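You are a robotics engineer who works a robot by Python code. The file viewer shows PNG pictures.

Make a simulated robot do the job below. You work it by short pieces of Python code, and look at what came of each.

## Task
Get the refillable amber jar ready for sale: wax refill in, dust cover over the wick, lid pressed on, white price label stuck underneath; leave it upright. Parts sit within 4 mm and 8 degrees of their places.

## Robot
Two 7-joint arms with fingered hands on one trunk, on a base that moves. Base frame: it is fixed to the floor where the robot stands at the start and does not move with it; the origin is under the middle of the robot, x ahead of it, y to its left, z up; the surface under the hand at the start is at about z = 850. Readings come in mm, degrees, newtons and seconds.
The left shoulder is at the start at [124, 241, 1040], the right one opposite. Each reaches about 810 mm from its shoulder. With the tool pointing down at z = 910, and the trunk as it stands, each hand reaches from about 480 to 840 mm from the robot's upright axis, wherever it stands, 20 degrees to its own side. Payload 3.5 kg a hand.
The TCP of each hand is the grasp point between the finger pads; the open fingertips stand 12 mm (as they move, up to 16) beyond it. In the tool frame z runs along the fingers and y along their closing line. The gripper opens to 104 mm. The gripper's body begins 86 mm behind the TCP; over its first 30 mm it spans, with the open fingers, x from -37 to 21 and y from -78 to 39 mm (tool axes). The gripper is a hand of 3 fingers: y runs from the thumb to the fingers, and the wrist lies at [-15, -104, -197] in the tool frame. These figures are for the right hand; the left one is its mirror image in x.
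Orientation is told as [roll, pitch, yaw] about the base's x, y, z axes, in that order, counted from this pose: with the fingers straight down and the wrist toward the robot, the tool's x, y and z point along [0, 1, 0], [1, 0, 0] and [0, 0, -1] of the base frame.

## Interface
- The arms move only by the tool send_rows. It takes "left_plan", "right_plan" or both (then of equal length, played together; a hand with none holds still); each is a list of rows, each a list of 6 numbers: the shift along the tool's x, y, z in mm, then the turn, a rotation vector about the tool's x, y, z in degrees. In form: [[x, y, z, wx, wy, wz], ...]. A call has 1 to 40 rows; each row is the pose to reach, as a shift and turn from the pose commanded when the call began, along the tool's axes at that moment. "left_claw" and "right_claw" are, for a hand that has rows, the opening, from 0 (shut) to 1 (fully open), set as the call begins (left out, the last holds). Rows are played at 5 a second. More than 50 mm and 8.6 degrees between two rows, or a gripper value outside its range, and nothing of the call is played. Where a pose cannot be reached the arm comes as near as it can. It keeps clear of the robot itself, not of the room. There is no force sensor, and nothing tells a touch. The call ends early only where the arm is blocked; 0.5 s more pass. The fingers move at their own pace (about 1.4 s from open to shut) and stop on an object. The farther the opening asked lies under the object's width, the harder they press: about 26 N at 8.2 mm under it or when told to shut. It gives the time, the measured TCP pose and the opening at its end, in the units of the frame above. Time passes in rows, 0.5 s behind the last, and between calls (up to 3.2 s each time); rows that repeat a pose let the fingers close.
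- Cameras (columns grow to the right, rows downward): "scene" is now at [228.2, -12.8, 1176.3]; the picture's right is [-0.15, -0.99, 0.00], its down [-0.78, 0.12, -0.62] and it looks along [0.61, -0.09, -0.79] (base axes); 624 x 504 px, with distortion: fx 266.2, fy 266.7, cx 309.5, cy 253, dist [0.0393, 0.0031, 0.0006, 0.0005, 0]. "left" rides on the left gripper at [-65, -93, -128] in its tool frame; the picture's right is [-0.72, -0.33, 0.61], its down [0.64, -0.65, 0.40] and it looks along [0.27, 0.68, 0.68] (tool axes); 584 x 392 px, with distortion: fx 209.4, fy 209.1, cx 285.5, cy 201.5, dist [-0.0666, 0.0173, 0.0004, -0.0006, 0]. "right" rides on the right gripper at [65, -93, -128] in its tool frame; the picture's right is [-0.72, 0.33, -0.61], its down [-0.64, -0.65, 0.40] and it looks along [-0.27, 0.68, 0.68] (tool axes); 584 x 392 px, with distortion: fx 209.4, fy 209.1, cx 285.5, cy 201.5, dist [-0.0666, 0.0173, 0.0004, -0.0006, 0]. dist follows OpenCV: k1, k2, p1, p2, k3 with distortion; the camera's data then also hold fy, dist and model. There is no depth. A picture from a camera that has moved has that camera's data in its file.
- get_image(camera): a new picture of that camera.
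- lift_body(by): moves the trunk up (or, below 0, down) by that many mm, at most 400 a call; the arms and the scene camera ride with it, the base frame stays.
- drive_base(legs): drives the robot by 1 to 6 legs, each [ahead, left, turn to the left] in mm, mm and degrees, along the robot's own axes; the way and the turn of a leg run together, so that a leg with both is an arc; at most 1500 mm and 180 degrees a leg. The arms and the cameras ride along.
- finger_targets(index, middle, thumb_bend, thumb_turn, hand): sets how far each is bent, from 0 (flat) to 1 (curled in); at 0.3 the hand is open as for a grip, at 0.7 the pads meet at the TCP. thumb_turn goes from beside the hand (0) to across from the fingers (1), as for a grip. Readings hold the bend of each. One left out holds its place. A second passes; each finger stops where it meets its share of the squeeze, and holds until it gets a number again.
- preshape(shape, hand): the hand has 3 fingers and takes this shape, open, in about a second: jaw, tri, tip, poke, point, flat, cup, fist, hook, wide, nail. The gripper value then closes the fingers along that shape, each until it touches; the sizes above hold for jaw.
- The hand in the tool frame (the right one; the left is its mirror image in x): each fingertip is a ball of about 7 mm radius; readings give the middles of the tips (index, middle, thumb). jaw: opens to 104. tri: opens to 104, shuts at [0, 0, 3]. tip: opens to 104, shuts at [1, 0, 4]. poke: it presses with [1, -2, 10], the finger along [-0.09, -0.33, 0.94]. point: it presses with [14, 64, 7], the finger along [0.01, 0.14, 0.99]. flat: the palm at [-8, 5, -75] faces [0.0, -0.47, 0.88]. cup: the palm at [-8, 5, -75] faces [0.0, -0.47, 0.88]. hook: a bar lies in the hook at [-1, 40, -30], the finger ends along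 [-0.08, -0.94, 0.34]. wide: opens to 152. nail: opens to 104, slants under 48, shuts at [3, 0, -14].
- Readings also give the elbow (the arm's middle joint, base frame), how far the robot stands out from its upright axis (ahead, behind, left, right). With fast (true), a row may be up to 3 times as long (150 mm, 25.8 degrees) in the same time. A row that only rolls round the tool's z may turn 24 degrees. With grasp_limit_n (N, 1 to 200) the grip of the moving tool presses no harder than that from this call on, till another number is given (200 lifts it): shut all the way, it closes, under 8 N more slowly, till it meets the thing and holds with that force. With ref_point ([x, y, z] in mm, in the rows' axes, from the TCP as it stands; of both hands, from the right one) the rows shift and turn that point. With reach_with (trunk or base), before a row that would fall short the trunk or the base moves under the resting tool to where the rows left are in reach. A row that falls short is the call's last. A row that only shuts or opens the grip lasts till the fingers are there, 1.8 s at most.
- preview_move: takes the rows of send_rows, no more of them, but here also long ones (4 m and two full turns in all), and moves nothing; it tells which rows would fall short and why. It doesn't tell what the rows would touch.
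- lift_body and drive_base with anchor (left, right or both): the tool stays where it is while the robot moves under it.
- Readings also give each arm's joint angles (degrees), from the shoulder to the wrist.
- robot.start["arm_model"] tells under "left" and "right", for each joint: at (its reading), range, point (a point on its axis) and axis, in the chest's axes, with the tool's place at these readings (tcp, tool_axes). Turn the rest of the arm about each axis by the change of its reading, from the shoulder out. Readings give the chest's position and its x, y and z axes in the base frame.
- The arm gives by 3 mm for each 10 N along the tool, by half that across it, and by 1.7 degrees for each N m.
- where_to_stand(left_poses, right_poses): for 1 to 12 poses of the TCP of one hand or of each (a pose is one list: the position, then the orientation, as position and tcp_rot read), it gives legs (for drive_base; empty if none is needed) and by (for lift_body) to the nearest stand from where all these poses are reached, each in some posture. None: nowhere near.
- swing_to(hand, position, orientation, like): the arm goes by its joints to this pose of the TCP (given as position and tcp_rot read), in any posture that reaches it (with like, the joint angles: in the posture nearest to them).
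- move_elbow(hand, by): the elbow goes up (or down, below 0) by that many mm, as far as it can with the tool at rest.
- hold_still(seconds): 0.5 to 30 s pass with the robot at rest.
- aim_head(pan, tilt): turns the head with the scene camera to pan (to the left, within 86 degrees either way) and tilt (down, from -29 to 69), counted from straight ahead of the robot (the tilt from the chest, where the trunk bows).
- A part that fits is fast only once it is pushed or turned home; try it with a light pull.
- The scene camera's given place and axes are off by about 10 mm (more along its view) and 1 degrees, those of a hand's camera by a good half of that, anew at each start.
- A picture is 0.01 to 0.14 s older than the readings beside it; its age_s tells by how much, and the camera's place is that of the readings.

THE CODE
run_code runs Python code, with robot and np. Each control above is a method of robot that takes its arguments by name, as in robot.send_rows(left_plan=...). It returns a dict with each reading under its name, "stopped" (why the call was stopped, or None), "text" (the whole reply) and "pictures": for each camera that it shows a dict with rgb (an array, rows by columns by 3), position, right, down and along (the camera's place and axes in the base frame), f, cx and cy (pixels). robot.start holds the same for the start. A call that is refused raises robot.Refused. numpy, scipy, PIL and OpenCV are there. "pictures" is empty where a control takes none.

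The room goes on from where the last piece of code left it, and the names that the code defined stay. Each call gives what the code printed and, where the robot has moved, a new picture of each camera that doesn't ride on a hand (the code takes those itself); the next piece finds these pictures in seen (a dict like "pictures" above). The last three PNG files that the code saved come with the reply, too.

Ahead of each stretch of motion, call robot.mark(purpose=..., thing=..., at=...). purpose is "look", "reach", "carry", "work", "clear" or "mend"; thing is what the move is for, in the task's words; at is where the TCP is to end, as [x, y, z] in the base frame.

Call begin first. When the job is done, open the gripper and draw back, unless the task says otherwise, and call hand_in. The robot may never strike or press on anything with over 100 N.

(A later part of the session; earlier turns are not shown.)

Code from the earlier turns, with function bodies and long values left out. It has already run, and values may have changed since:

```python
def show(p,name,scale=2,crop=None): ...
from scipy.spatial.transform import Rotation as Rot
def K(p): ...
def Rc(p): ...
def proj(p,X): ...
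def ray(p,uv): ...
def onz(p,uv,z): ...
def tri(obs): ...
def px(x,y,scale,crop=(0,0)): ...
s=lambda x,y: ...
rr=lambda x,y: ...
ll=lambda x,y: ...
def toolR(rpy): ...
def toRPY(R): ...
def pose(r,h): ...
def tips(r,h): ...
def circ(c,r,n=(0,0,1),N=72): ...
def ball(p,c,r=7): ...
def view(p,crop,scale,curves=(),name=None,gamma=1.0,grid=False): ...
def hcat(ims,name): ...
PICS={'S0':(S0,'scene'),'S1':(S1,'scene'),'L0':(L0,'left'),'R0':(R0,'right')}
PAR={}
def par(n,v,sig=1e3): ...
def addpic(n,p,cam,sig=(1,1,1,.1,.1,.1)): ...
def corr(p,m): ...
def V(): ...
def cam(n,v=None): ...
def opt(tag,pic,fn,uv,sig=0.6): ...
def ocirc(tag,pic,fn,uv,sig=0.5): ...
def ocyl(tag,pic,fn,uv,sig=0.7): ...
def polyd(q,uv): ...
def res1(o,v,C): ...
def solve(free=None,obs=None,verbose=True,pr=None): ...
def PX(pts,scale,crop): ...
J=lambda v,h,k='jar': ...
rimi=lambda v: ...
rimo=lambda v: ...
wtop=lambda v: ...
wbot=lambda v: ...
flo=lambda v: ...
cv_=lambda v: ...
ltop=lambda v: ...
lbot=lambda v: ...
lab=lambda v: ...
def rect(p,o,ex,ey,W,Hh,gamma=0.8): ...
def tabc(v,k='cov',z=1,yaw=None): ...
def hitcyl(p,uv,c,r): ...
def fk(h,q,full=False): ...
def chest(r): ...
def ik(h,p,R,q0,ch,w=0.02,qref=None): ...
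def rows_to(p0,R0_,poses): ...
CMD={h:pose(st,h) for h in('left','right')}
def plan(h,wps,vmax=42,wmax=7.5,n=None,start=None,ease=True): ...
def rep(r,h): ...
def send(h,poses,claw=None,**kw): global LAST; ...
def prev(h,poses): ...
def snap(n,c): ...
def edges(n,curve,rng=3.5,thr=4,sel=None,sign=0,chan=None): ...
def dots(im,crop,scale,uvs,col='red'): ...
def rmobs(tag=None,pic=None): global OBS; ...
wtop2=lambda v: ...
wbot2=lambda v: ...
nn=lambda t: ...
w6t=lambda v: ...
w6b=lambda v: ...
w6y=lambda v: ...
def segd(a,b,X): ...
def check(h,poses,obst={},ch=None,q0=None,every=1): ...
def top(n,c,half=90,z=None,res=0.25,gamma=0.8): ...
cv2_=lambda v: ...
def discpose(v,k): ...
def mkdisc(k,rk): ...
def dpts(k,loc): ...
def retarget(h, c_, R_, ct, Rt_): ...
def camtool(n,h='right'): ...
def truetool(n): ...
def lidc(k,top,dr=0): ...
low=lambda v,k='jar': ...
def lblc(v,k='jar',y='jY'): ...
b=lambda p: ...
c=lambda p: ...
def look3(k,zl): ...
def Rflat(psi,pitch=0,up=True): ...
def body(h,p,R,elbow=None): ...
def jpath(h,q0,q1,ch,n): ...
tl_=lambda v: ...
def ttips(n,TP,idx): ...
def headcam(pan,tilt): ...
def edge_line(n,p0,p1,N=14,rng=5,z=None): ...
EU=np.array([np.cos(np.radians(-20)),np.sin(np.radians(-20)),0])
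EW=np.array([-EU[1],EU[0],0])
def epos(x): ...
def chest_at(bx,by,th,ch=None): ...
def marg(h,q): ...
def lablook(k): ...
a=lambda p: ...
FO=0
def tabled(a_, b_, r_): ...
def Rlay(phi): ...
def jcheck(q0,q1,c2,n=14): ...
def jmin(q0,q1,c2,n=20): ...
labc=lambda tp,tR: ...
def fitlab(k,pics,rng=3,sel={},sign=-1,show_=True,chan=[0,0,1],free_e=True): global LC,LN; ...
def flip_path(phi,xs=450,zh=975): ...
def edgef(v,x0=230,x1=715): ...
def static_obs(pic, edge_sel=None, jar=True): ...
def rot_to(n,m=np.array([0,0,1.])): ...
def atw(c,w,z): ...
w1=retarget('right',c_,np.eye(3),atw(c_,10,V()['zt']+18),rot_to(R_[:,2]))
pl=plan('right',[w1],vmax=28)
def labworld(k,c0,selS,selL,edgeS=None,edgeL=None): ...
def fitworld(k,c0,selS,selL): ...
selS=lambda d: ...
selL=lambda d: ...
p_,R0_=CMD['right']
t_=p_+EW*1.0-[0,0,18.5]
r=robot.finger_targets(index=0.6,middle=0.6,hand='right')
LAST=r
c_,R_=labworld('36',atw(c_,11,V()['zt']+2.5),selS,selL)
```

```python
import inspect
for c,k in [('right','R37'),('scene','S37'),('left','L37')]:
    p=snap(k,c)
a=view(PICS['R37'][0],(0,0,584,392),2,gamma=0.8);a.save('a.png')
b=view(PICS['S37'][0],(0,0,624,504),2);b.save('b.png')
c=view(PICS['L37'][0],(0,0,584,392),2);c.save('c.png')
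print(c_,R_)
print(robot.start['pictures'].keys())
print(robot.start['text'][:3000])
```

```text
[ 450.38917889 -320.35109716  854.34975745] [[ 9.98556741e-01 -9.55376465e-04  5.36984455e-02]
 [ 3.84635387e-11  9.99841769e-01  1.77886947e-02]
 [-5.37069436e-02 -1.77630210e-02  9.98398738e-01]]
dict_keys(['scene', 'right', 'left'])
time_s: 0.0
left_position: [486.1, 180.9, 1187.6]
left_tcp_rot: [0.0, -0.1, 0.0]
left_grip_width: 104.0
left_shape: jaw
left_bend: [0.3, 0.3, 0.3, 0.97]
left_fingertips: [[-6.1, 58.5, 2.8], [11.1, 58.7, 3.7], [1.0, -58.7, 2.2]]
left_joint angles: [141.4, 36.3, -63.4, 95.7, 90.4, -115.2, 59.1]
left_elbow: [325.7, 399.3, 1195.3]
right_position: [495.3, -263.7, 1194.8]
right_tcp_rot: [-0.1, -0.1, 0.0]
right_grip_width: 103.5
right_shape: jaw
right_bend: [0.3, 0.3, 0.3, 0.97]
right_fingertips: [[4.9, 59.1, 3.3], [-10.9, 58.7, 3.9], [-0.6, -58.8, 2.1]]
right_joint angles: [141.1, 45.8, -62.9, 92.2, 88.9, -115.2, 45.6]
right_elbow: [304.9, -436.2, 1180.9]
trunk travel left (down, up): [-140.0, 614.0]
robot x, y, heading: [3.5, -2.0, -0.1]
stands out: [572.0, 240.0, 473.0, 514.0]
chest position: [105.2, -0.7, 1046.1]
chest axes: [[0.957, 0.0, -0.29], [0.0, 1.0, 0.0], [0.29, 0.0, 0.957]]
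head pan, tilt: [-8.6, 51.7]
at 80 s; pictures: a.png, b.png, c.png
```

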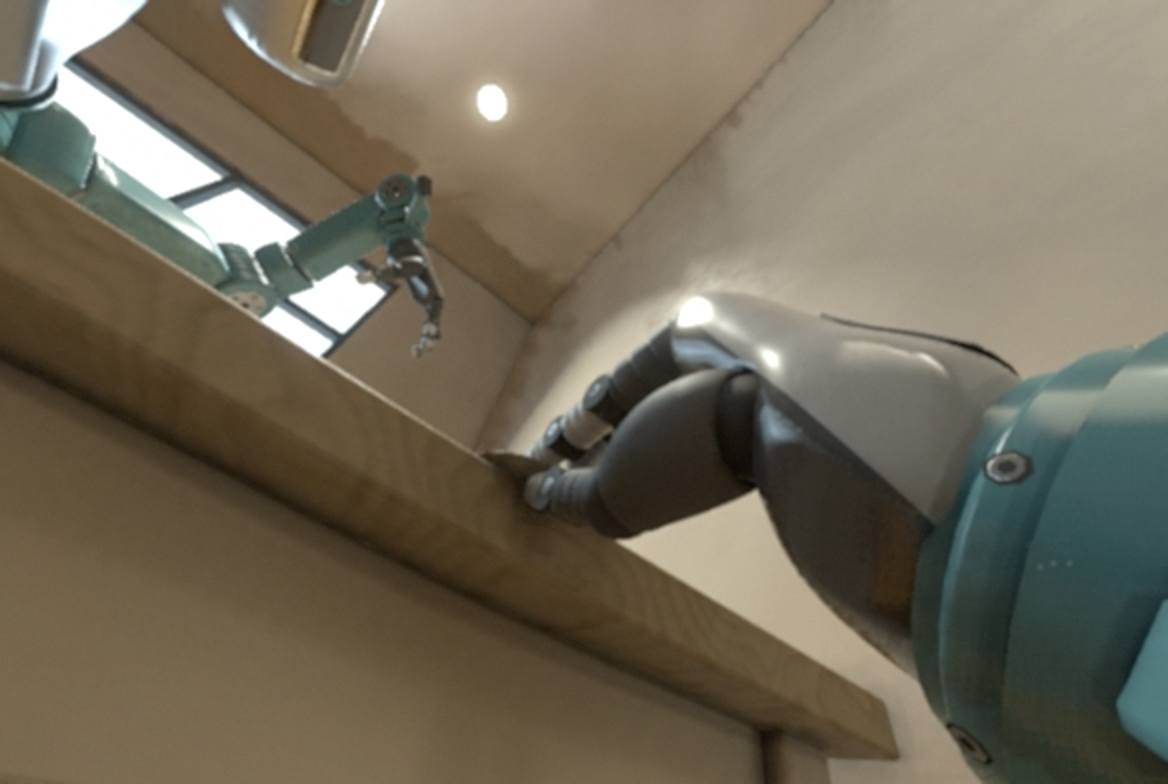

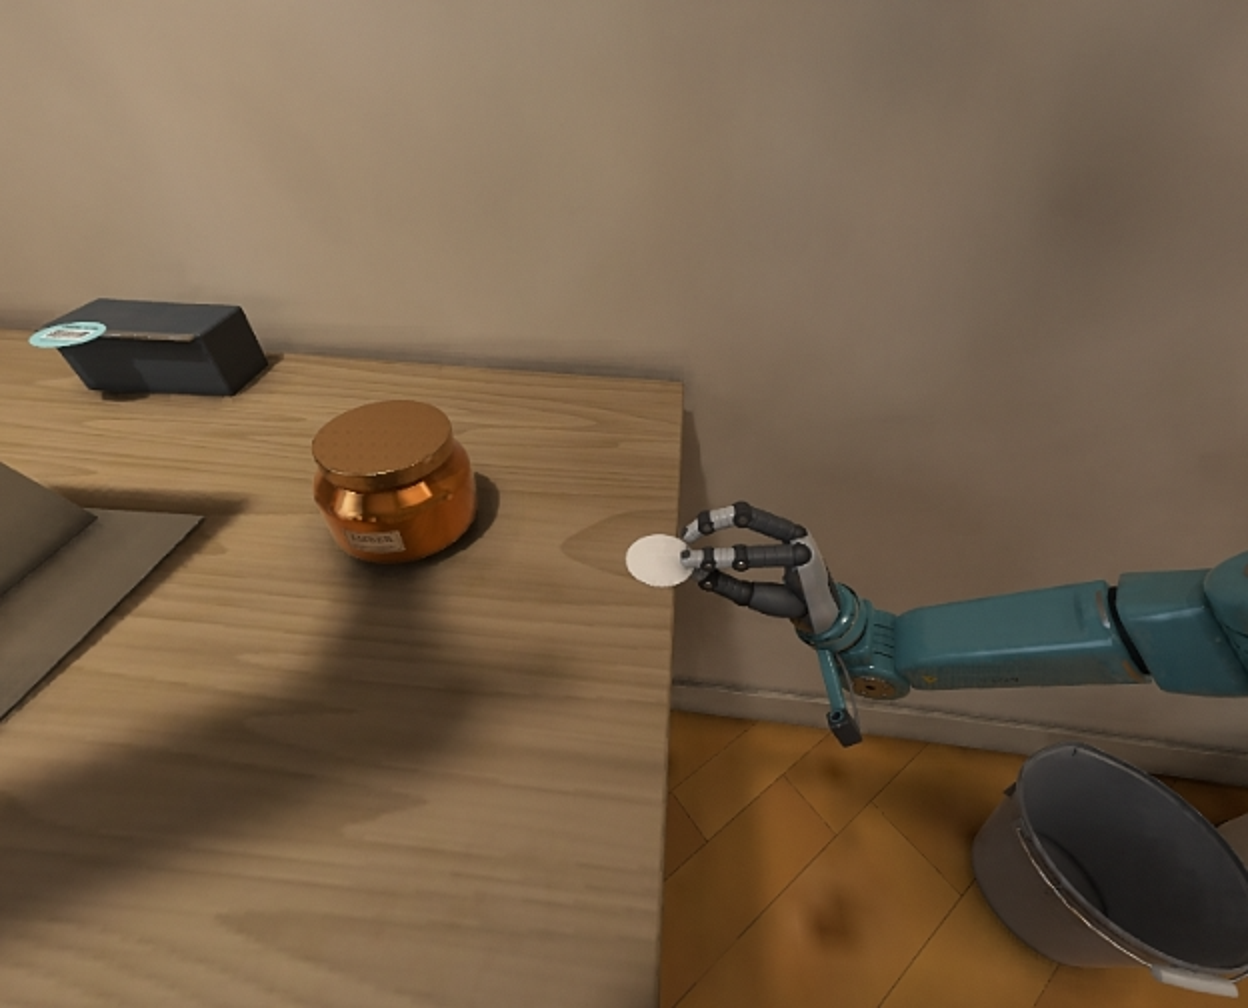

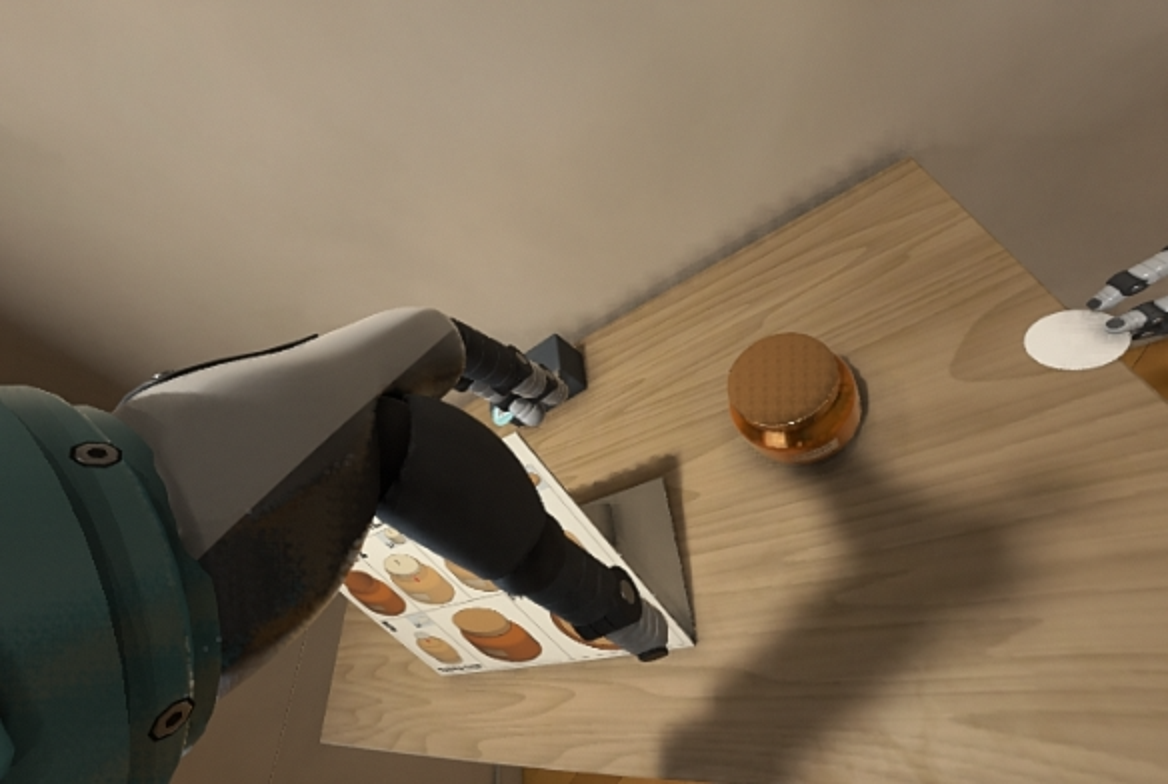

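```python
a=view(PICS['R37'][0],(220,180,330,280),9,gamma=0.6)
b=view(PICS['S37'][0],(305,240,385,310),12)
c=view(PICS['L37'][0],(500,125,584,200),12)
a.save('a.png');b.save('b.png');c.save('c.png')
print(tips(LAST,'right'));print(CMD['right'])
print(V()['edg'],V()['zt'],V()['labR'])
```

```text
[[ 442.2320988  -344.6248192   857.19425887]
 [ 460.12539193 -352.33399016  867.32829775]
 [ 447.09660272 -346.96904351  841.7666468 ]]
(array([ 446.29511613, -349.73875291,  851.16307025]), array([[-0.95075493,  0.06390082,  0.30328494],
       [ 0.29413143, -0.1225349 ,  0.94787758],
       [ 0.09773314,  0.99040491,  0.09770542]]))
[-1.58427841e+02 -1.67944039e-02] 850.3704172818433 29.587017485710135
at 80 s; pictures: a.png, b.png, c.png
```

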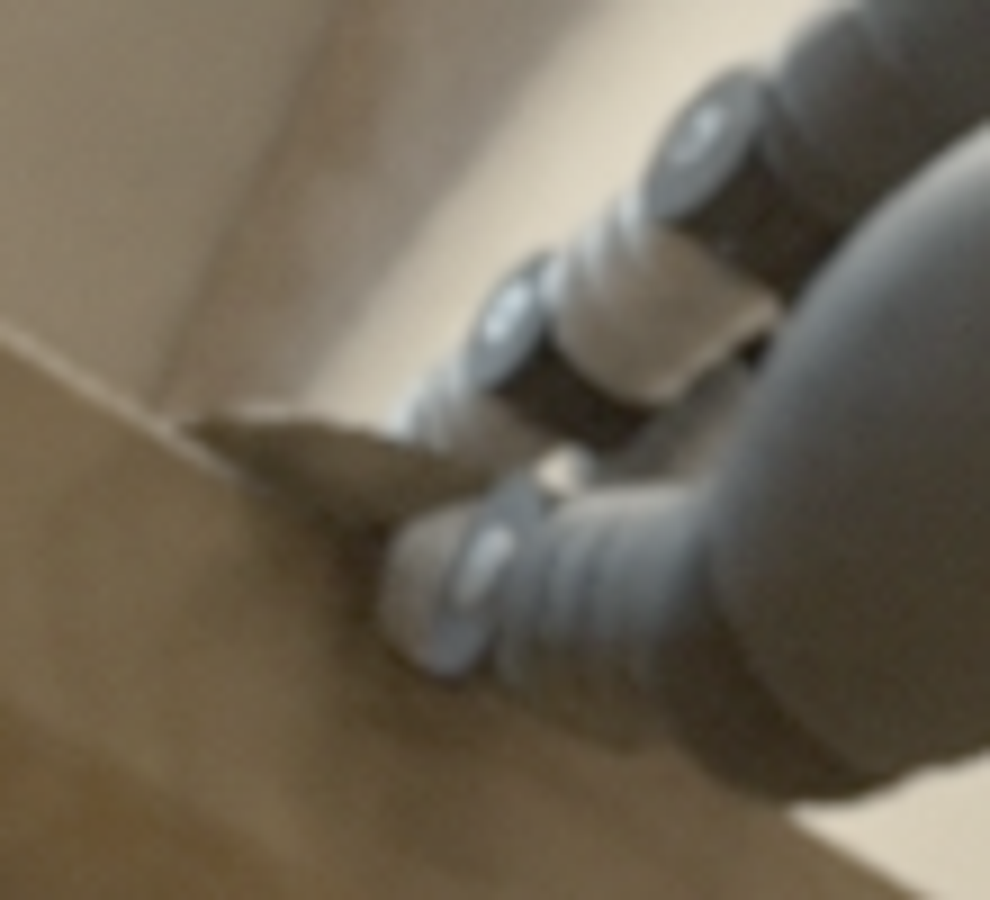

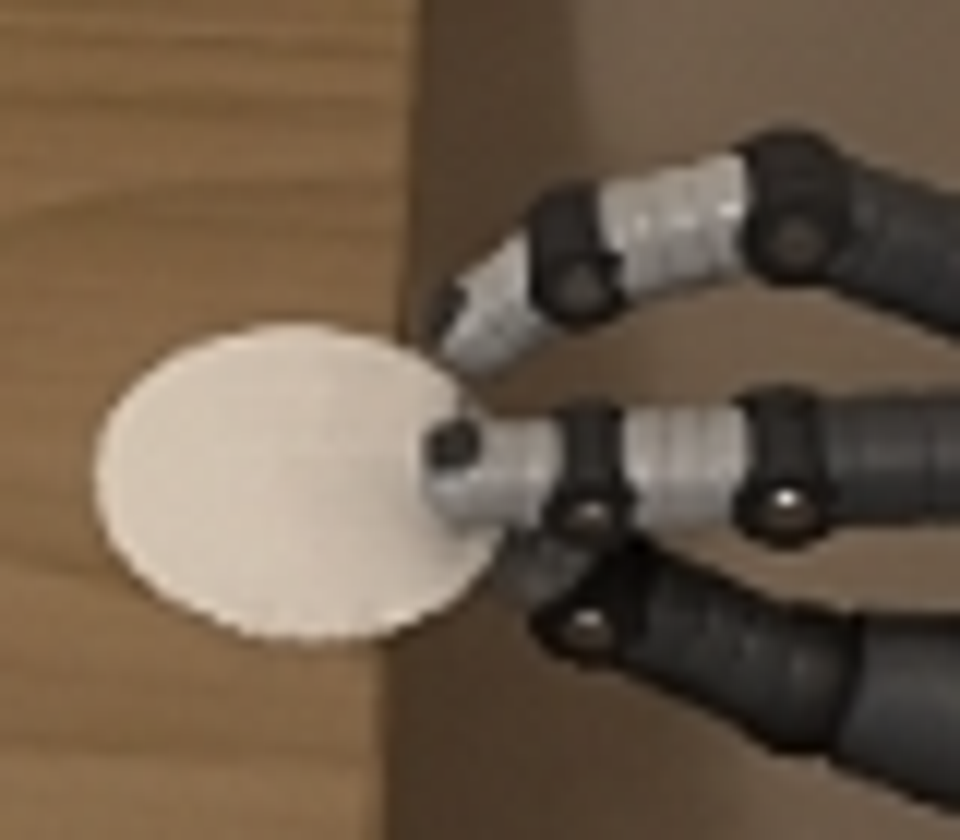

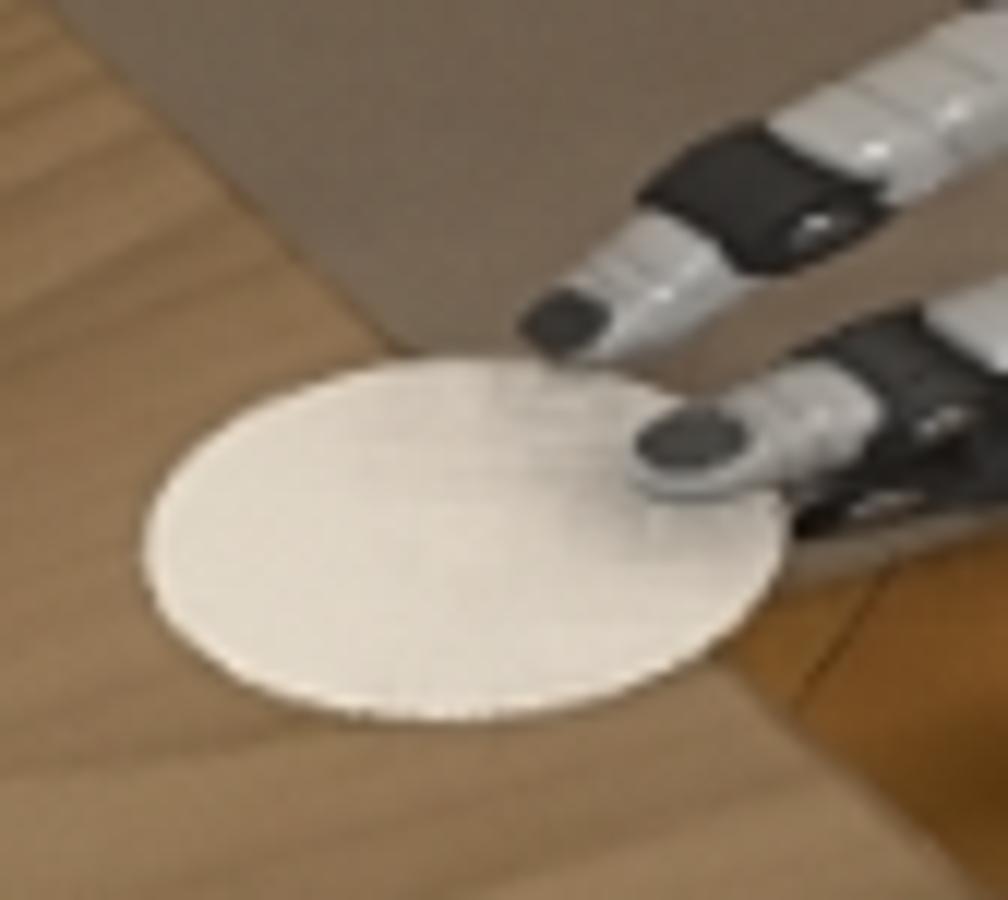

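```python
robot.mark(purpose='clear',thing='white price label',at=[446,-350,851])
r=robot.finger_targets(index=0.35,middle=0.35,hand='right');LAST=r
print(r['text'])
for c,k in [('right','R38'),('scene','S38'),('left','L38')]:
    p=snap(k,c)
a=view(PICS['R38'][0],(220,150,350,280),7,gamma=0.6)
b=view(PICS['S38'][0],(305,220,405,310),10)
c=view(PICS['L38'][0],(500,125,584,200),12)
a.save('a.png');b.save('b.png');c.save('c.png')
```

```text
time_s: 81.6
left_position: [420.2, -6.9, 1188.2]
left_tcp_rot: [0.0, -0.1, 0.0]
left_grip_width: 104.0
left_shape: jaw
left_bend: [0.3, 0.3, 0.3, 0.97]
left_fingertips: [[-6.1, 58.5, 2.8], [11.1, 58.7, 3.7], [1.0, -58.7, 2.2]]
left_joint angles: [141.7, 36.1, -63.2, 95.4, 90.5, -115.5, 58.9]
left_elbow: [264.9, 210.4, 1194.6]
right_position: [446.6, -351.1, 849.9]
right_tcp_rot: [134.0, -82.3, -61.3]
right_grip_width: 14.4
right_shape: fingers
right_bend: [0.55, 0.43, 0.7, 1.0]
right_fingertips: [[4.9, 21.0, 6.9], [-11.3, 41.0, 5.5], [-0.1, -8.7, 3.2]]
right_joint angles: [82.7, 49.8, -118.5, 84.4, -122.7, -91.3, -158.0]
right_elbow: [250.7, -643.0, 935.5]
trunk travel left (down, up): [-138.0, 616.0]
robot x, y, heading: [-64.3, -188.2, -0.0]
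stands out: [561.0, 240.0, 472.0, 528.0]
chest position: [41.0, -188.9, 1043.9]
chest axes: [[0.9563, 0.0007, -0.2924], [-0.0007, 1.0, 0.0003], [0.2924, 0.0, 0.9563]]
head pan, tilt: [-14.0, 42.0]
at 82 s; pictures: scene, a.png, b.png, c.png
```

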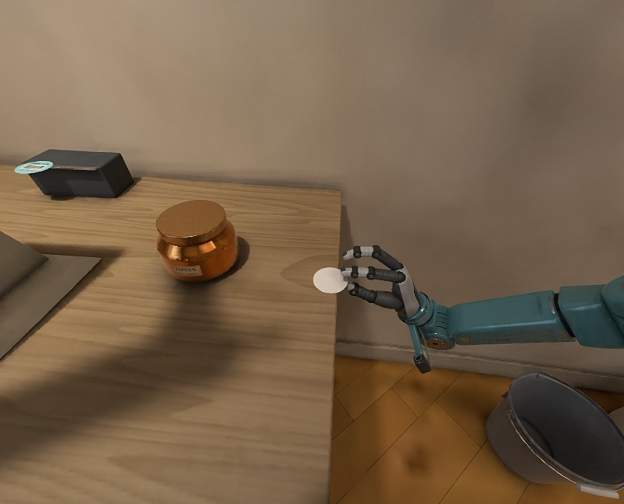

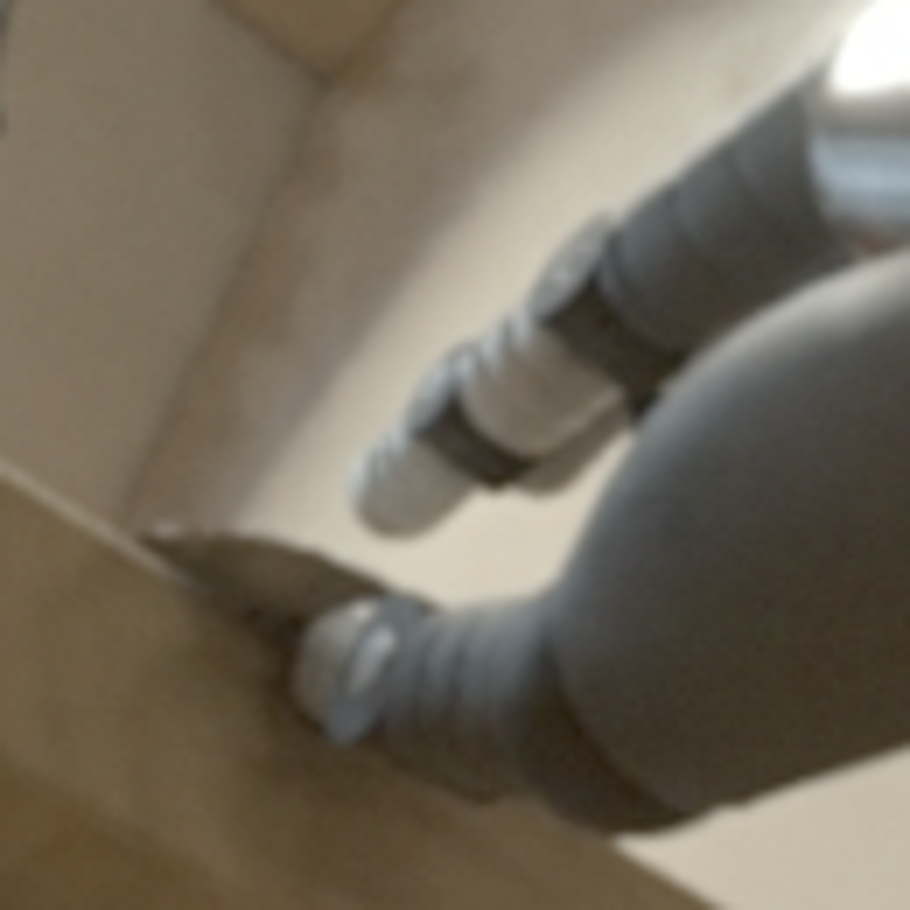

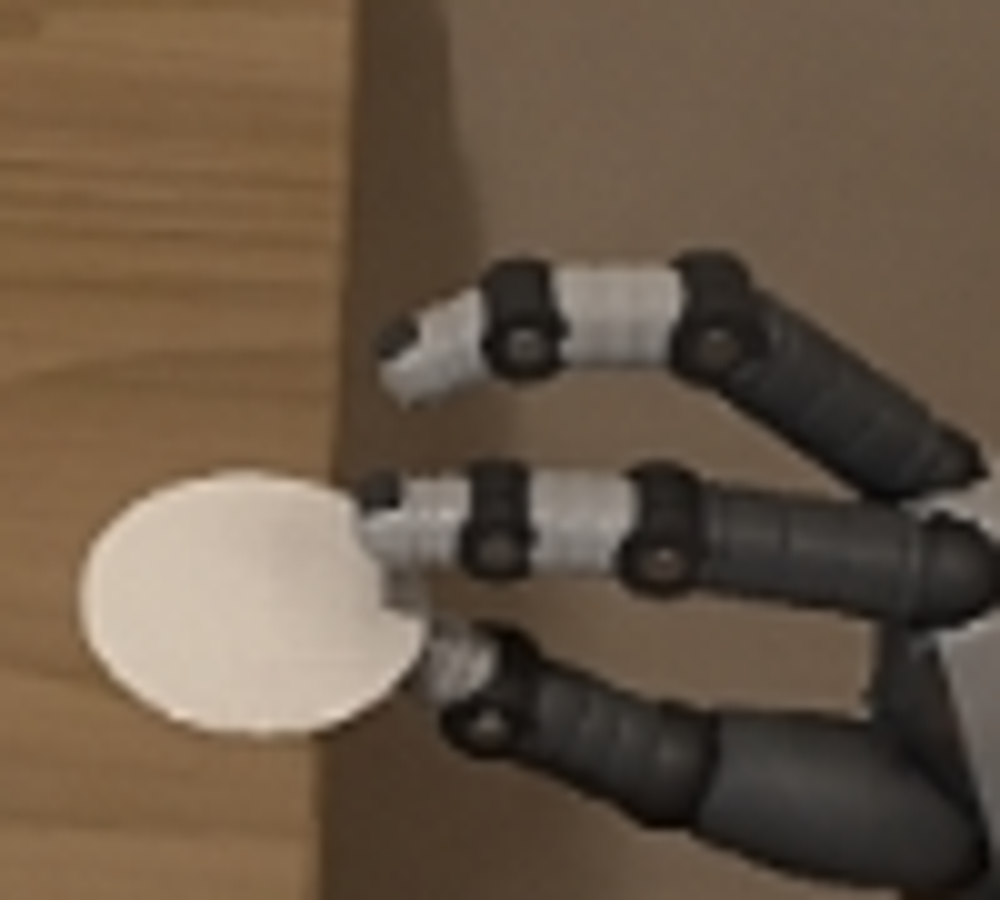

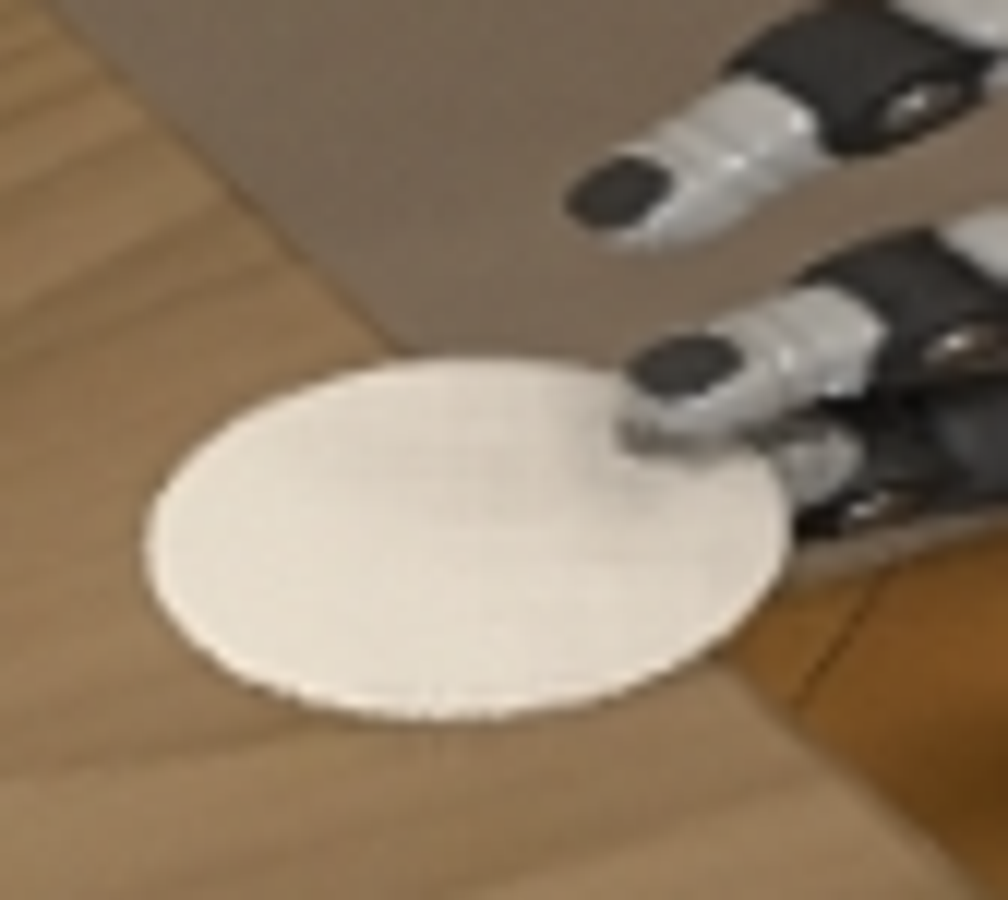

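```python
v=V()
for k in v:
    if k.startswith('m_') or k in('e_L33','e_S33','e_L36','e_S36','e_R36') or not (k.startswith('e_') or k[0]=='b'): print(k,np.round(v[k],2))
print(FO)
```

```text
m_scene [ 2.74  2.86  4.12 -0.67  0.4  -0.46]
m_left [-0.3  -6.   -4.13 -0.21 -0.45  0.41]
m_right [ 3.09  2.22 -4.43 -0.45  0.1   0.02]
zt 850.37
jar [ 546.31 -120.63]
jH 89.4
jRo 47.2
jRi 42.97
jRb 60.08
jF 14.49
wax [ 648.28 -254.91]
wH 50.62
wR 41.72
wk 15.12
cov [671.28 -22.34]
cR 41.44
lid [377.47 -42.98]
lR 49.94
lH 15.07
white [799.89 123.15 925.01]
teal [821.81 196.29 924.62]
card_br [409.94 112.54 857.5 ]
card_tr [ 552.46   64.25 1115.8 ]
card_bl [546.93 515.23 851.87]
cardfoot [591.35  51.75 852.29]
table_fr [ 725.45 -434.91]
table_nl [576.05 889.11]
jRf 41.19
labR 29.59
cYaw -10.27
tr 24.25
tw 8.82
th 17.82
wax2 [ 612.95 -247.86]
w6 [ 545.59 -119.71  952.01]
w6t [ 0.35 -1.03]
wRs 41.86
wz 61.22
wj [ 547.17 -120.51]
cov2 [673.08 -23.23]
c12 [ 6.6825e+02 -2.4760e+01  8.4969e+02  3.2000e-01  1.2200e+00 -4.4900e+00]
c13 [ 5.4748e+02 -1.2220e+02  9.5225e+02  7.3000e-01  6.2300e+00 -1.3380e+01]
c14 [ 546.4 -120.9  912.5    0.     0.   -17.3]
c17 [ 5.4582e+02 -1.2057e+02  9.1237e+02  1.0200e+00  3.2000e-01 -1.8180e+01]
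l21 [ 545.4  -121.8   947.22   -0.98   -2.83   -0.  ]
zb 11.81
jY -17.31
lbl [21.04 44.94 23.33]
l22 [ 546.3  -120.6   928.77    0.      0.      0.  ]
l23 [ 546.3  -120.6   926.27    0.      0.      0.  ]
l24 [ 546.3  -120.6   935.27    0.      0.      0.  ]
l25 [ 546.3  -120.6   928.27    0.      0.      0.  ]
l26 [ 546.3  -120.6   928.27    0.      0.      0.  ]
e_S33 [-0.88  0.26  0.66 -0.03 -0.11 -0.05]
e_L33 [-1.96  1.4  -0.63  0.08  0.1   0.02]
edg [-1.5843e+02 -2.0000e-02]
ltz 93.44
e_R36 [0. 0. 0. 0. 0. 0.]
e_S36 [-0.81  0.1   1.19 -0.04 -0.16 -0.07]
e_L36 [-2.45  1.79 -0.69  0.12  0.13  0.01]
0
at 82 s; pictures: none, as the robot has not moved
```

```python
print(CMD['left'])
FO=70
jc=np.array([546.3,-120.6]);lc=np.array([450.4,-320.4])
for yaw in(-10,-20,-30):
    Rl=toolR([0,0,yaw]);print('yaw',yaw)
    ps=plan('left',[(np.r_[jc+[-15,15],1040],Rl),(np.r_[jc,975],Rl)])
    q=check('left',ps,every=3)
    q=check('left',[(np.r_[jc,936],Rl),(np.r_[jc,895],Rl),(np.r_[(jc+lc)/2,910],Rl),(np.r_[lc,895],Rl)],q0=q)
Rl=toolR([0,0,-20])
prev('left',[(np.r_[jc+[-15,15],1040],Rl),(np.r_[jc,895],Rl),(np.r_[lc,895],Rl)])
p0,R0=CMD['right'];th=p0+R0@np.array([-0.1,-8.7,3.2])
FO=0
for a in(10,15,20,25):
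    Rn=Rot.from_rotvec(EU*np.radians(a)).as_matrix()@R0
    pn=th+[0,0,-5]-Rn@np.array([-0.1,-8.7,3.2]);print(a,Rn[:,2]);check('right',[(pn,Rn)]);prev('right',[(pn,Rn)])
```

```text
(array([ 420.3,   -6.4, 1188.3]), array([[ 0.        ,  0.99999848,  0.00174533],
       [ 1.        ,  0.        ,  0.        ],
       [ 0.        ,  0.00174533, -0.99999848]]))
yaw -10
0 [ 433.  -18. 1179.] [ 0. -0. -1.] q [ 140.   35.  -64.   95.   89. -114.   59.] e 0.0 0.0 {'card': (92, 'fing'), 'table': (286, 'fore'), 'wall': (334, 'fing')}
3 [ 499.  -75. 1107.] [ 0. -0. -6.] q [ 131.   29.  -69.   93.   81. -101.   56.] e 0.0 0.0 {'card': (124, 'palm'), 'table': (236, 'fing'), 'wall': (251, 'fing')}
6 [ 539. -113. 1013.] [  0.   0. -10.] q [120.  26. -75.  94.  72. -90.  57.] e 0.0 0.0 {'card': (113, 'fore'), 'table': (142, 'fing'), 'wall': (199, 'fing')}
8 [ 546. -121.  975.] [  0.   0. -10.] q [117.  26. -77.  96.  68. -87.  59.] e 0.0 0.0 {'card': (97, 'fore'), 'table': (104, 'fing'), 'wall': (189, 'fing')}
0 [ 546. -121.  936.] [  0.   0. -10.] q [113.  27. -79.  99.  65. -84.  61.] e 0.0 0.0 {'card': (83, 'fore'), 'table': (65, 'fing'), 'wall': (189, 'fing')}
1 [ 546. -121.  895.] [  0.   0. -10.] q [109.  28. -82. 101.  60. -81.  63.] e 0.0 0.0 {'card': (69, 'fore'), 'table': (24, 'fing'), 'wall': (189, 'fing')}
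2 [ 498. -220.  910.] [  0.   0. -10.] q [112.  12. -82.  99.  60. -89.  76.] e 0.0 0.0 {'card': (88, 'fore'), 'table': (39, 'fing'), 'wall': (201, 'fing')}
3 [ 450. -320.  895.] [  0.   0. -10.] q [112.  -6. -84.  90.  58. -92.  84.] e 0.0 0.0 {'card': (119, 'fore'), 'table': (24, 'fing'), 'wall': (213, 'fing')}
yaw -20
0 [ 433.  -18. 1179.] [ 0. -0. -2.] q [ 140.   35.  -64.   95.   89. -113.   58.] e 0.0 0.0 {'card': (93, 'fing'), 'table': (285, 'fore'), 'wall': (334, 'fing')}
3 [ 499.  -75. 1107.] [  0.  -0. -12.] q [129.  30. -68.  93.  82. -99.  50.] e 0.0 0.0 {'card': (124, 'palm'), 'table': (236, 'fing'), 'wall': (249, 'fing')}
6 [ 539. -113. 1013.] [  0.   0. -20.] q [118.  28. -72.  94.  75. -86.  46.] e 0.0 0.0 {'card': (106, 'fore'), 'table': (142, 'fing'), 'wall': (197, 'fing')}
8 [ 546. -121.  975.] [  0.   0. -20.] q [114.  28. -75.  95.  71. -83.  47.] e 0.0 0.0 {'card': (89, 'fore'), 'table': (104, 'fing'), 'wall': (188, 'fing')}
0 [ 546. -121.  936.] [  0.   0. -20.] q [111.  29. -77.  98.  67. -80.  49.] e 0.0 0.0 {'card': (75, 'fore'), 'table': (65, 'fing'), 'wall': (188, 'fing')}
1 [ 546. -121.  895.] [  0.   0. -20.] q [106.  30. -79. 100.  63. -77.  51.] e 0.0 0.0 {'card': (62, 'fore'), 'table': (24, 'fing'), 'wall': (188, 'fing')}
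2 [ 498. -220.  910.] [  0.   0. -20.] q [110.  15. -80. 100.  61. -84.  65.] e 0.0 0.0 {'card': (84, 'fore'), 'table': (39, 'fing'), 'wall': (200, 'fing')}
3 [ 450. -320.  895.] [  0.   0. -20.] q [110.  -3. -83.  93.  57. -88.  75.] e 0.0 0.0 {'card': (105, 'fore'), 'table': (24, 'fing'), 'wall': (211, 'fing')}
yaw -30
0 [ 433.  -18. 1179.] [ 0. -0. -2.] q [ 140.   35.  -64.   95.   89. -113.   57.] e 0.0 0.0 {'card': (94, 'fing'), 'table': (284, 'fore'), 'wall': (333, 'fing')}
3 [ 499.  -75. 1107.] [  0.  -0. -18.] q [128.  31. -66.  93.  84. -97.  44.] e 0.0 0.0 {'card': (125, 'palm'), 'table': (236, 'fing'), 'wall': (248, 'fing')}
6 [ 539. -113. 1013.] [  0.   0. -30.] q [116.  29. -70.  92.  78. -83.  34.] e 0.0 0.0 {'card': (96, 'fore'), 'table': (142, 'fing'), 'wall': (198, 'fing')}
8 [ 546. -121.  975.] [  0.   0. -30.] q [112.  29. -72.  94.  75. -80.  35.] e 0.0 0.0 {'card': (79, 'fore'), 'table': (104, 'fing'), 'wall': (189, 'fing')}
0 [ 546. -121.  936.] [  0.   0. -30.] q [108.  30. -74.  97.  71. -77.  37.] e 0.0 0.0 {'card': (66, 'fore'), 'table': (65, 'fing'), 'wall': (189, 'fing')}
1 [ 546. -121.  895.] [  0.   0. -30.] q [104.  31. -76.  99.  67. -73.  38.] e 0.0 0.0 {'card': (53, 'fore'), 'table': (24, 'fing'), 'wall': (189, 'fing')}
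2 [ 498. -220.  910.] [  0.   0. -30.] q [107.  17. -78. 100.  63. -80.  53.] e 0.0 0.0 {'card': (79, 'fore'), 'table': (39, 'fing'), 'wall': (200, 'fing')}
3 [ 450. -320.  895.] [  0.   0. -30.] q [108.  -0. -81.  94.  58. -83.  64.] e 0.0 0.0 {'card': (94, 'fore'), 'table': (24, 'fing'), 'wall': (212, 'fing')}
every row is in reach
left fingertips at the last pose, as now bent (base frame): [[502.0, -345.0, 891.0], [509.0, -330.0, 890.0], [395.0, -300.0, 892.0]]
10 [0.29231492 0.91773769 0.26890429]
0 [ 446. -351.  845.] [162. -74. -89.] q [  76.   43. -115.   76. -120. -103. -158.] e 0.0 0.0 {'card': (439, 'fing'), 'table': (-216, 'fore'), 'wall': (230, 'fore')}
every row is in reach
right fingertips at the last pose, as now bent (base frame): [[445.0, -348.0, 868.0], [460.0, -360.0, 887.0], [448.0, -345.0, 839.0]]
15 [0.28304663 0.89227328 0.35175701]
0 [ 446. -352.  845.] [167. -69. -94.] q [  74.   40. -113.   72. -119. -107. -157.] e 0.0 0.0 {'card': (441, 'fing'), 'table': (-230, 'fore'), 'wall': (230, 'fore')}
every row is in reach
right fingertips at the last pose, as now bent (base frame): [[444.0, -351.0, 868.0], [458.0, -364.0, 885.0], [448.0, -345.0, 839.0]]
20 [0.27134385 0.86012017 0.43193264]
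0 [ 445. -352.  844.] [170. -64. -97.] q [  71.   36. -111.   67. -118. -112. -155.] e 0.0 0.0 {'card': (442, 'fing'), 'table': (-242, 'fore'), 'wall': (230, 'fore')}
every row is in reach
right fingertips at the last pose, as now bent (base frame): [[443.0, -353.0, 867.0], [457.0, -368.0, 884.0], [448.0, -345.0, 839.0]]
25 [0.25729565 0.82152305 0.50882101]
0 [ 445. -353.  844.] [172. -59. -99.] q [  67.   33. -105.   62. -119. -115. -152.] e 0.0 0.0 {'card': (443, 'fing'), 'table': (-254, 'fore'), 'wall': (230, 'fore')}
every row is in reach
right fingertips at the last pose, as now bent (base frame): [[442.0, -356.0, 866.0], [455.0, -371.0, 882.0], [448.0, -346.0, 839.0]]
at 82 s; pictures: scene
```

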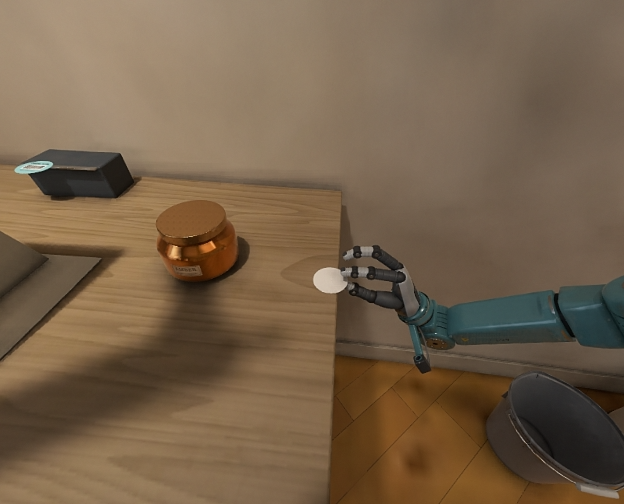

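```python
def send2(pl,pr,lclaw=None,rclaw=None,**kw):
    global LAST
    n=max(len(pl),len(pr));pl=list(pl)+[pl[-1]]*(n-len(pl));pr=list(pr)+[pr[-1]]*(n-len(pr))
    a={'left_plan':rows_to(*CMD['left'],pl),'right_plan':rows_to(*CMD['right'],pr)}
    if lclaw is not None:a['left_claw']=lclaw
    if rclaw is not None:a['right_claw']=rclaw
    r=robot.send_rows(**a,**kw);LAST=r
    CMD['left']=(np.array(pl[-1][0],float),pl[-1][1]);CMD['right']=(np.array(pr[-1][0],float),pr[-1][1])
    print('t',r['time_s'],'stopped',r['stopped'],'chest',r['chest position']);rep(r,'left');rep(r,'right')
    if r['stopped']: print(r['text'])
    return r
TH=np.array([-0.1,-8.7,3.2])
p0,R0=CMD['right'];th0=p0+R0@TH;print(th0)
Rn=Rot.from_rotvec(EU*np.radians(15)).as_matrix()@R0
robot.mark(purpose='clear',thing='white price label',at=[445,-353,841])
r=robot.finger_targets(index=0.0,middle=0.0,hand='right');LAST=r;rep(r,'right')
pr=[]
for f,dz,dw in[(.0,-3,-.5),(.2,-6,-1.5),(.5,-8,-2),(.8,-9,-2),(1,-9,-2)]:
    Rk=Rot.from_rotvec(EU*np.radians(15*f)).as_matrix()@R0
    pr.append((th0+[0,0,dz]+EW*dw-Rk@TH,Rk))
r=send('right',pr)
print(tips(r,'right'))
for c,k in [('right','R39'),('scene','S39'),('left','L39')]:
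    p=snap(k,c)
a=view(PICS['R39'][0],(150,80,400,300),4.5,gamma=0.6)
c=view(PICS['L39'][0],(500,125,584,200),12)
a.save('a.png');c.save('c.png')
```

```text
[ 446.80476632 -345.66890417  842.84943158]
right pos [ 446.5 -351.1  849.9] rpy [134.0, -82.3, -61.3] err [ 0.2 -1.4 -1.3] [-0.3  0.   0.2] w 42.2 tips [[7.6, 49.5, 5.7], [-11.7, 76.8, -1.3], [-0.1, -8.7, 3.2]] bend [0.36, 0.2, 0.72, 1.0] q [82.6, 49.8, -118.5, 84.4, -122.7, -91.3, -158.0] elbow [250.7, -643.0, 935.5]
t 84.4 stopped None chest [40.9, -188.7, 1044.2] [-64.3, -188.2, -0.0]
right pos [ 446.6 -353.5  841.2] rpy [166.9, -68.8, -93.6] err [1.7 0.  0.4] [ 0.  0. -0.] w 50.4 tips [[8.3, 57.7, 3.6], [-10.8, 100.8, -15.4], [-0.4, -6.5, 3.2]] bend [0.3, 0.04, 0.71, 1.0] q [67.8, 40.3, -103.0, 69.8, -124.5, -104.2, -153.3] elbow [247.0, -602.3, 873.6]
[[ 438.3515068  -368.85519799  896.94334269]
 [ 450.30444617 -406.55536645  928.86895214]
 [ 448.0374165  -348.40837911  836.23419387]]
at 84 s; pictures: scene, a.png, c.png
```

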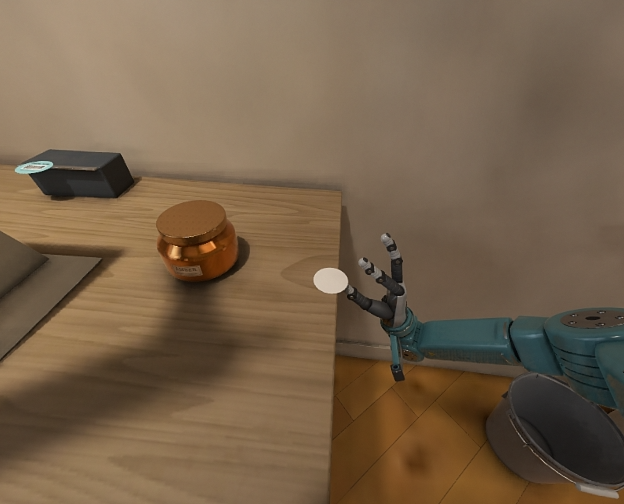

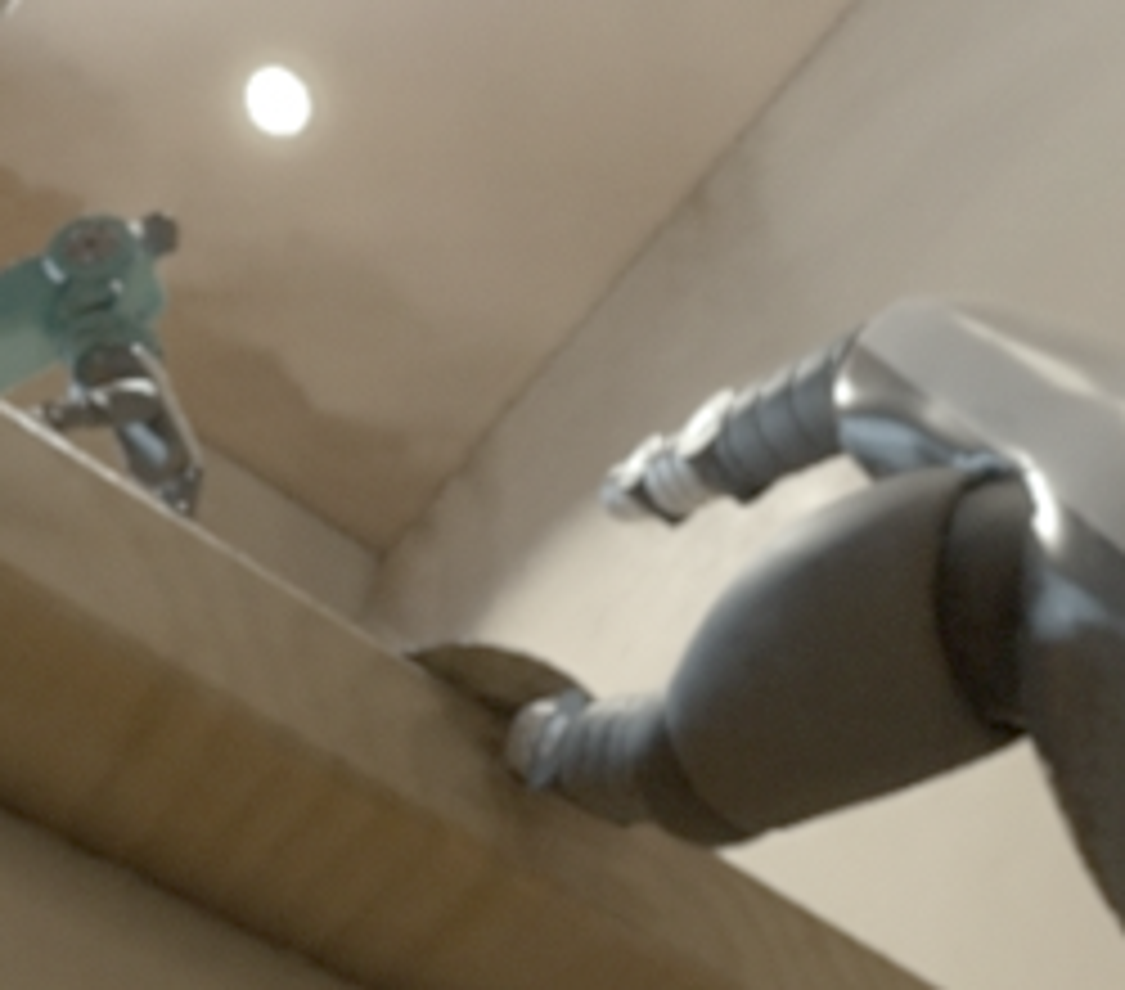

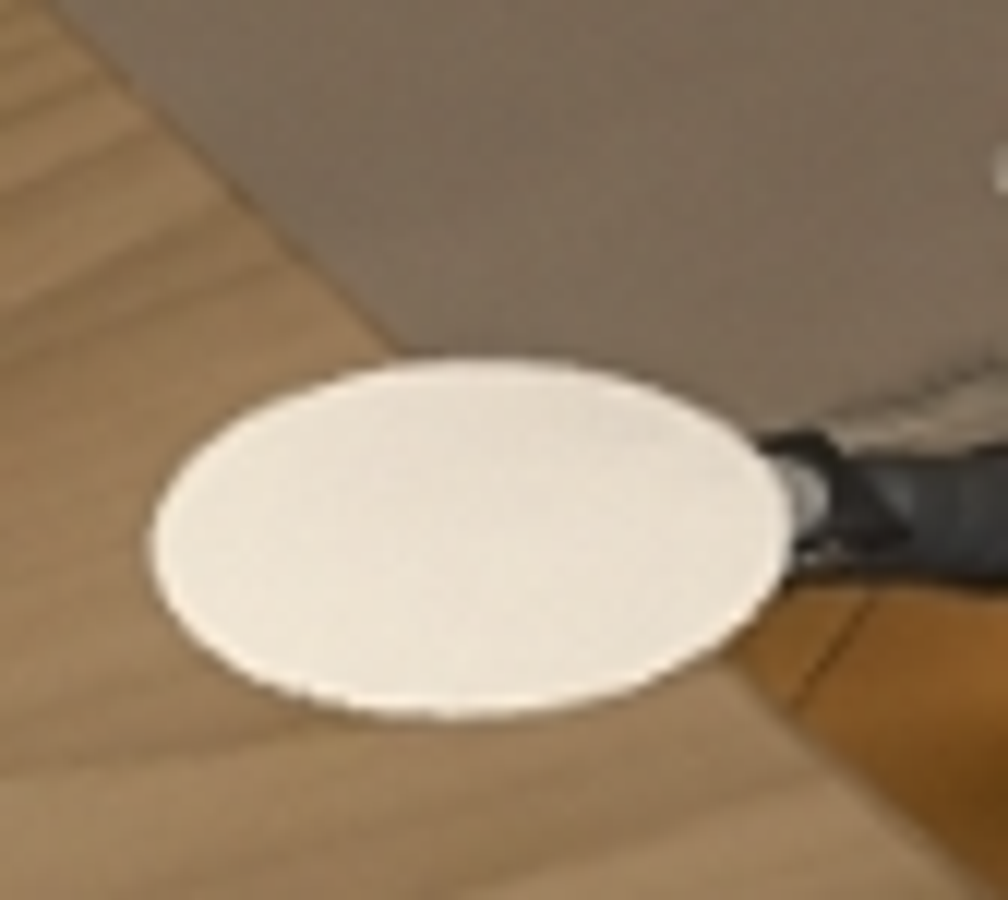

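```python
Rl=toolR([0,0,-20])
robot.mark(purpose='reach',thing='lid',at=[546,-121,975])
r=robot.preshape(shape='wide',hand='left');LAST=r;rep(r,'left');rep(r,'right')
ps=plan('left',[(np.r_[jc+[-15,15],1040],Rl),(np.r_[jc,975],Rl)])
r=send('left',ps);rep(r,'right')
for c,k in [('right','R40'),('scene','S40'),('left','L40')]:
    p=snap(k,c)
v=V()
view(cam('L40'),(0,0,584,392),2,[circ(J(v,93.4),v['lR']),edgef(v),circ(np.r_[lc,851],29.6)],'a.png');
view(cam('S40'),(100,80,460,400),3,[circ(J(v,93.4),v['lR']),edgef(v),circ(np.r_[lc,851],29.6)],'b.png');
```

```text
left pos [ 420.2   -6.7 1188.1] rpy [0.0, -0.1, 0.0] err [-0.1 -0.3 -0.2] [0. 0. 0.] w 149.6 tips [[-6.0, 81.1, -13.2], [11.1, 80.0, -10.7], [-0.5, -82.9, -13.8]] bend [0.15, 0.18, 0.0, 1.0] q [141.6, 36.1, -63.2, 95.4, 90.4, -115.4, 59.0] elbow [264.9, 210.4, 1194.6]
right pos [ 446.7 -353.5  841.2] rpy [167.1, -68.8, -93.7] err [1.8 0.  0.4] [ 0.  -0.1  0.1] w 50.4 tips [[8.3, 57.7, 3.6], [-11.0, 105.5, -19.0], [-0.4, -6.5, 3.2]] bend [0.3, 0.0, 0.71, 1.0] q [67.8, 40.3, -103.0, 69.7, -124.5, -104.3, -153.3] elbow [248.1, -604.8, 875.5]
t 88.2 stopped None chest [39.5, -189.1, 1042.7] [-64.3, -188.2, -0.0]
left pos [ 546.8 -118.4  974.1] rpy [-0.2, 0.2, -19.7] err [ 0.5  2.2 -0.9] [-0.1  0.3  0.3] w 151.8 tips [[-5.8, 81.9, -14.5], [10.9, 83.5, -13.4], [0.1, -84.3, -15.3]] bend [0.14, 0.16, 0.0, 1.0] q [117.6, 28.2, -78.7, 94.8, 73.7, -80.3, 48.0] elbow [331.9, 168.9, 1095.4]
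right pos [ 446.8 -353.5  841.2] rpy [167.1, -68.8, -93.7] err [1.9 0.  0.4] [ 0.  -0.1  0.1] w 50.6 tips [[8.3, 57.7, 3.6], [-12.1, 105.4, -20.4], [-0.4, -6.5, 3.2]] bend [0.3, 0.0, 0.71, 1.0] q [67.9, 40.4, -103.0, 70.0, -124.5, -104.2, -153.4] elbow [248.1, -604.8, 875.5]
at 88 s; pictures: scene, a.png, b.png
```

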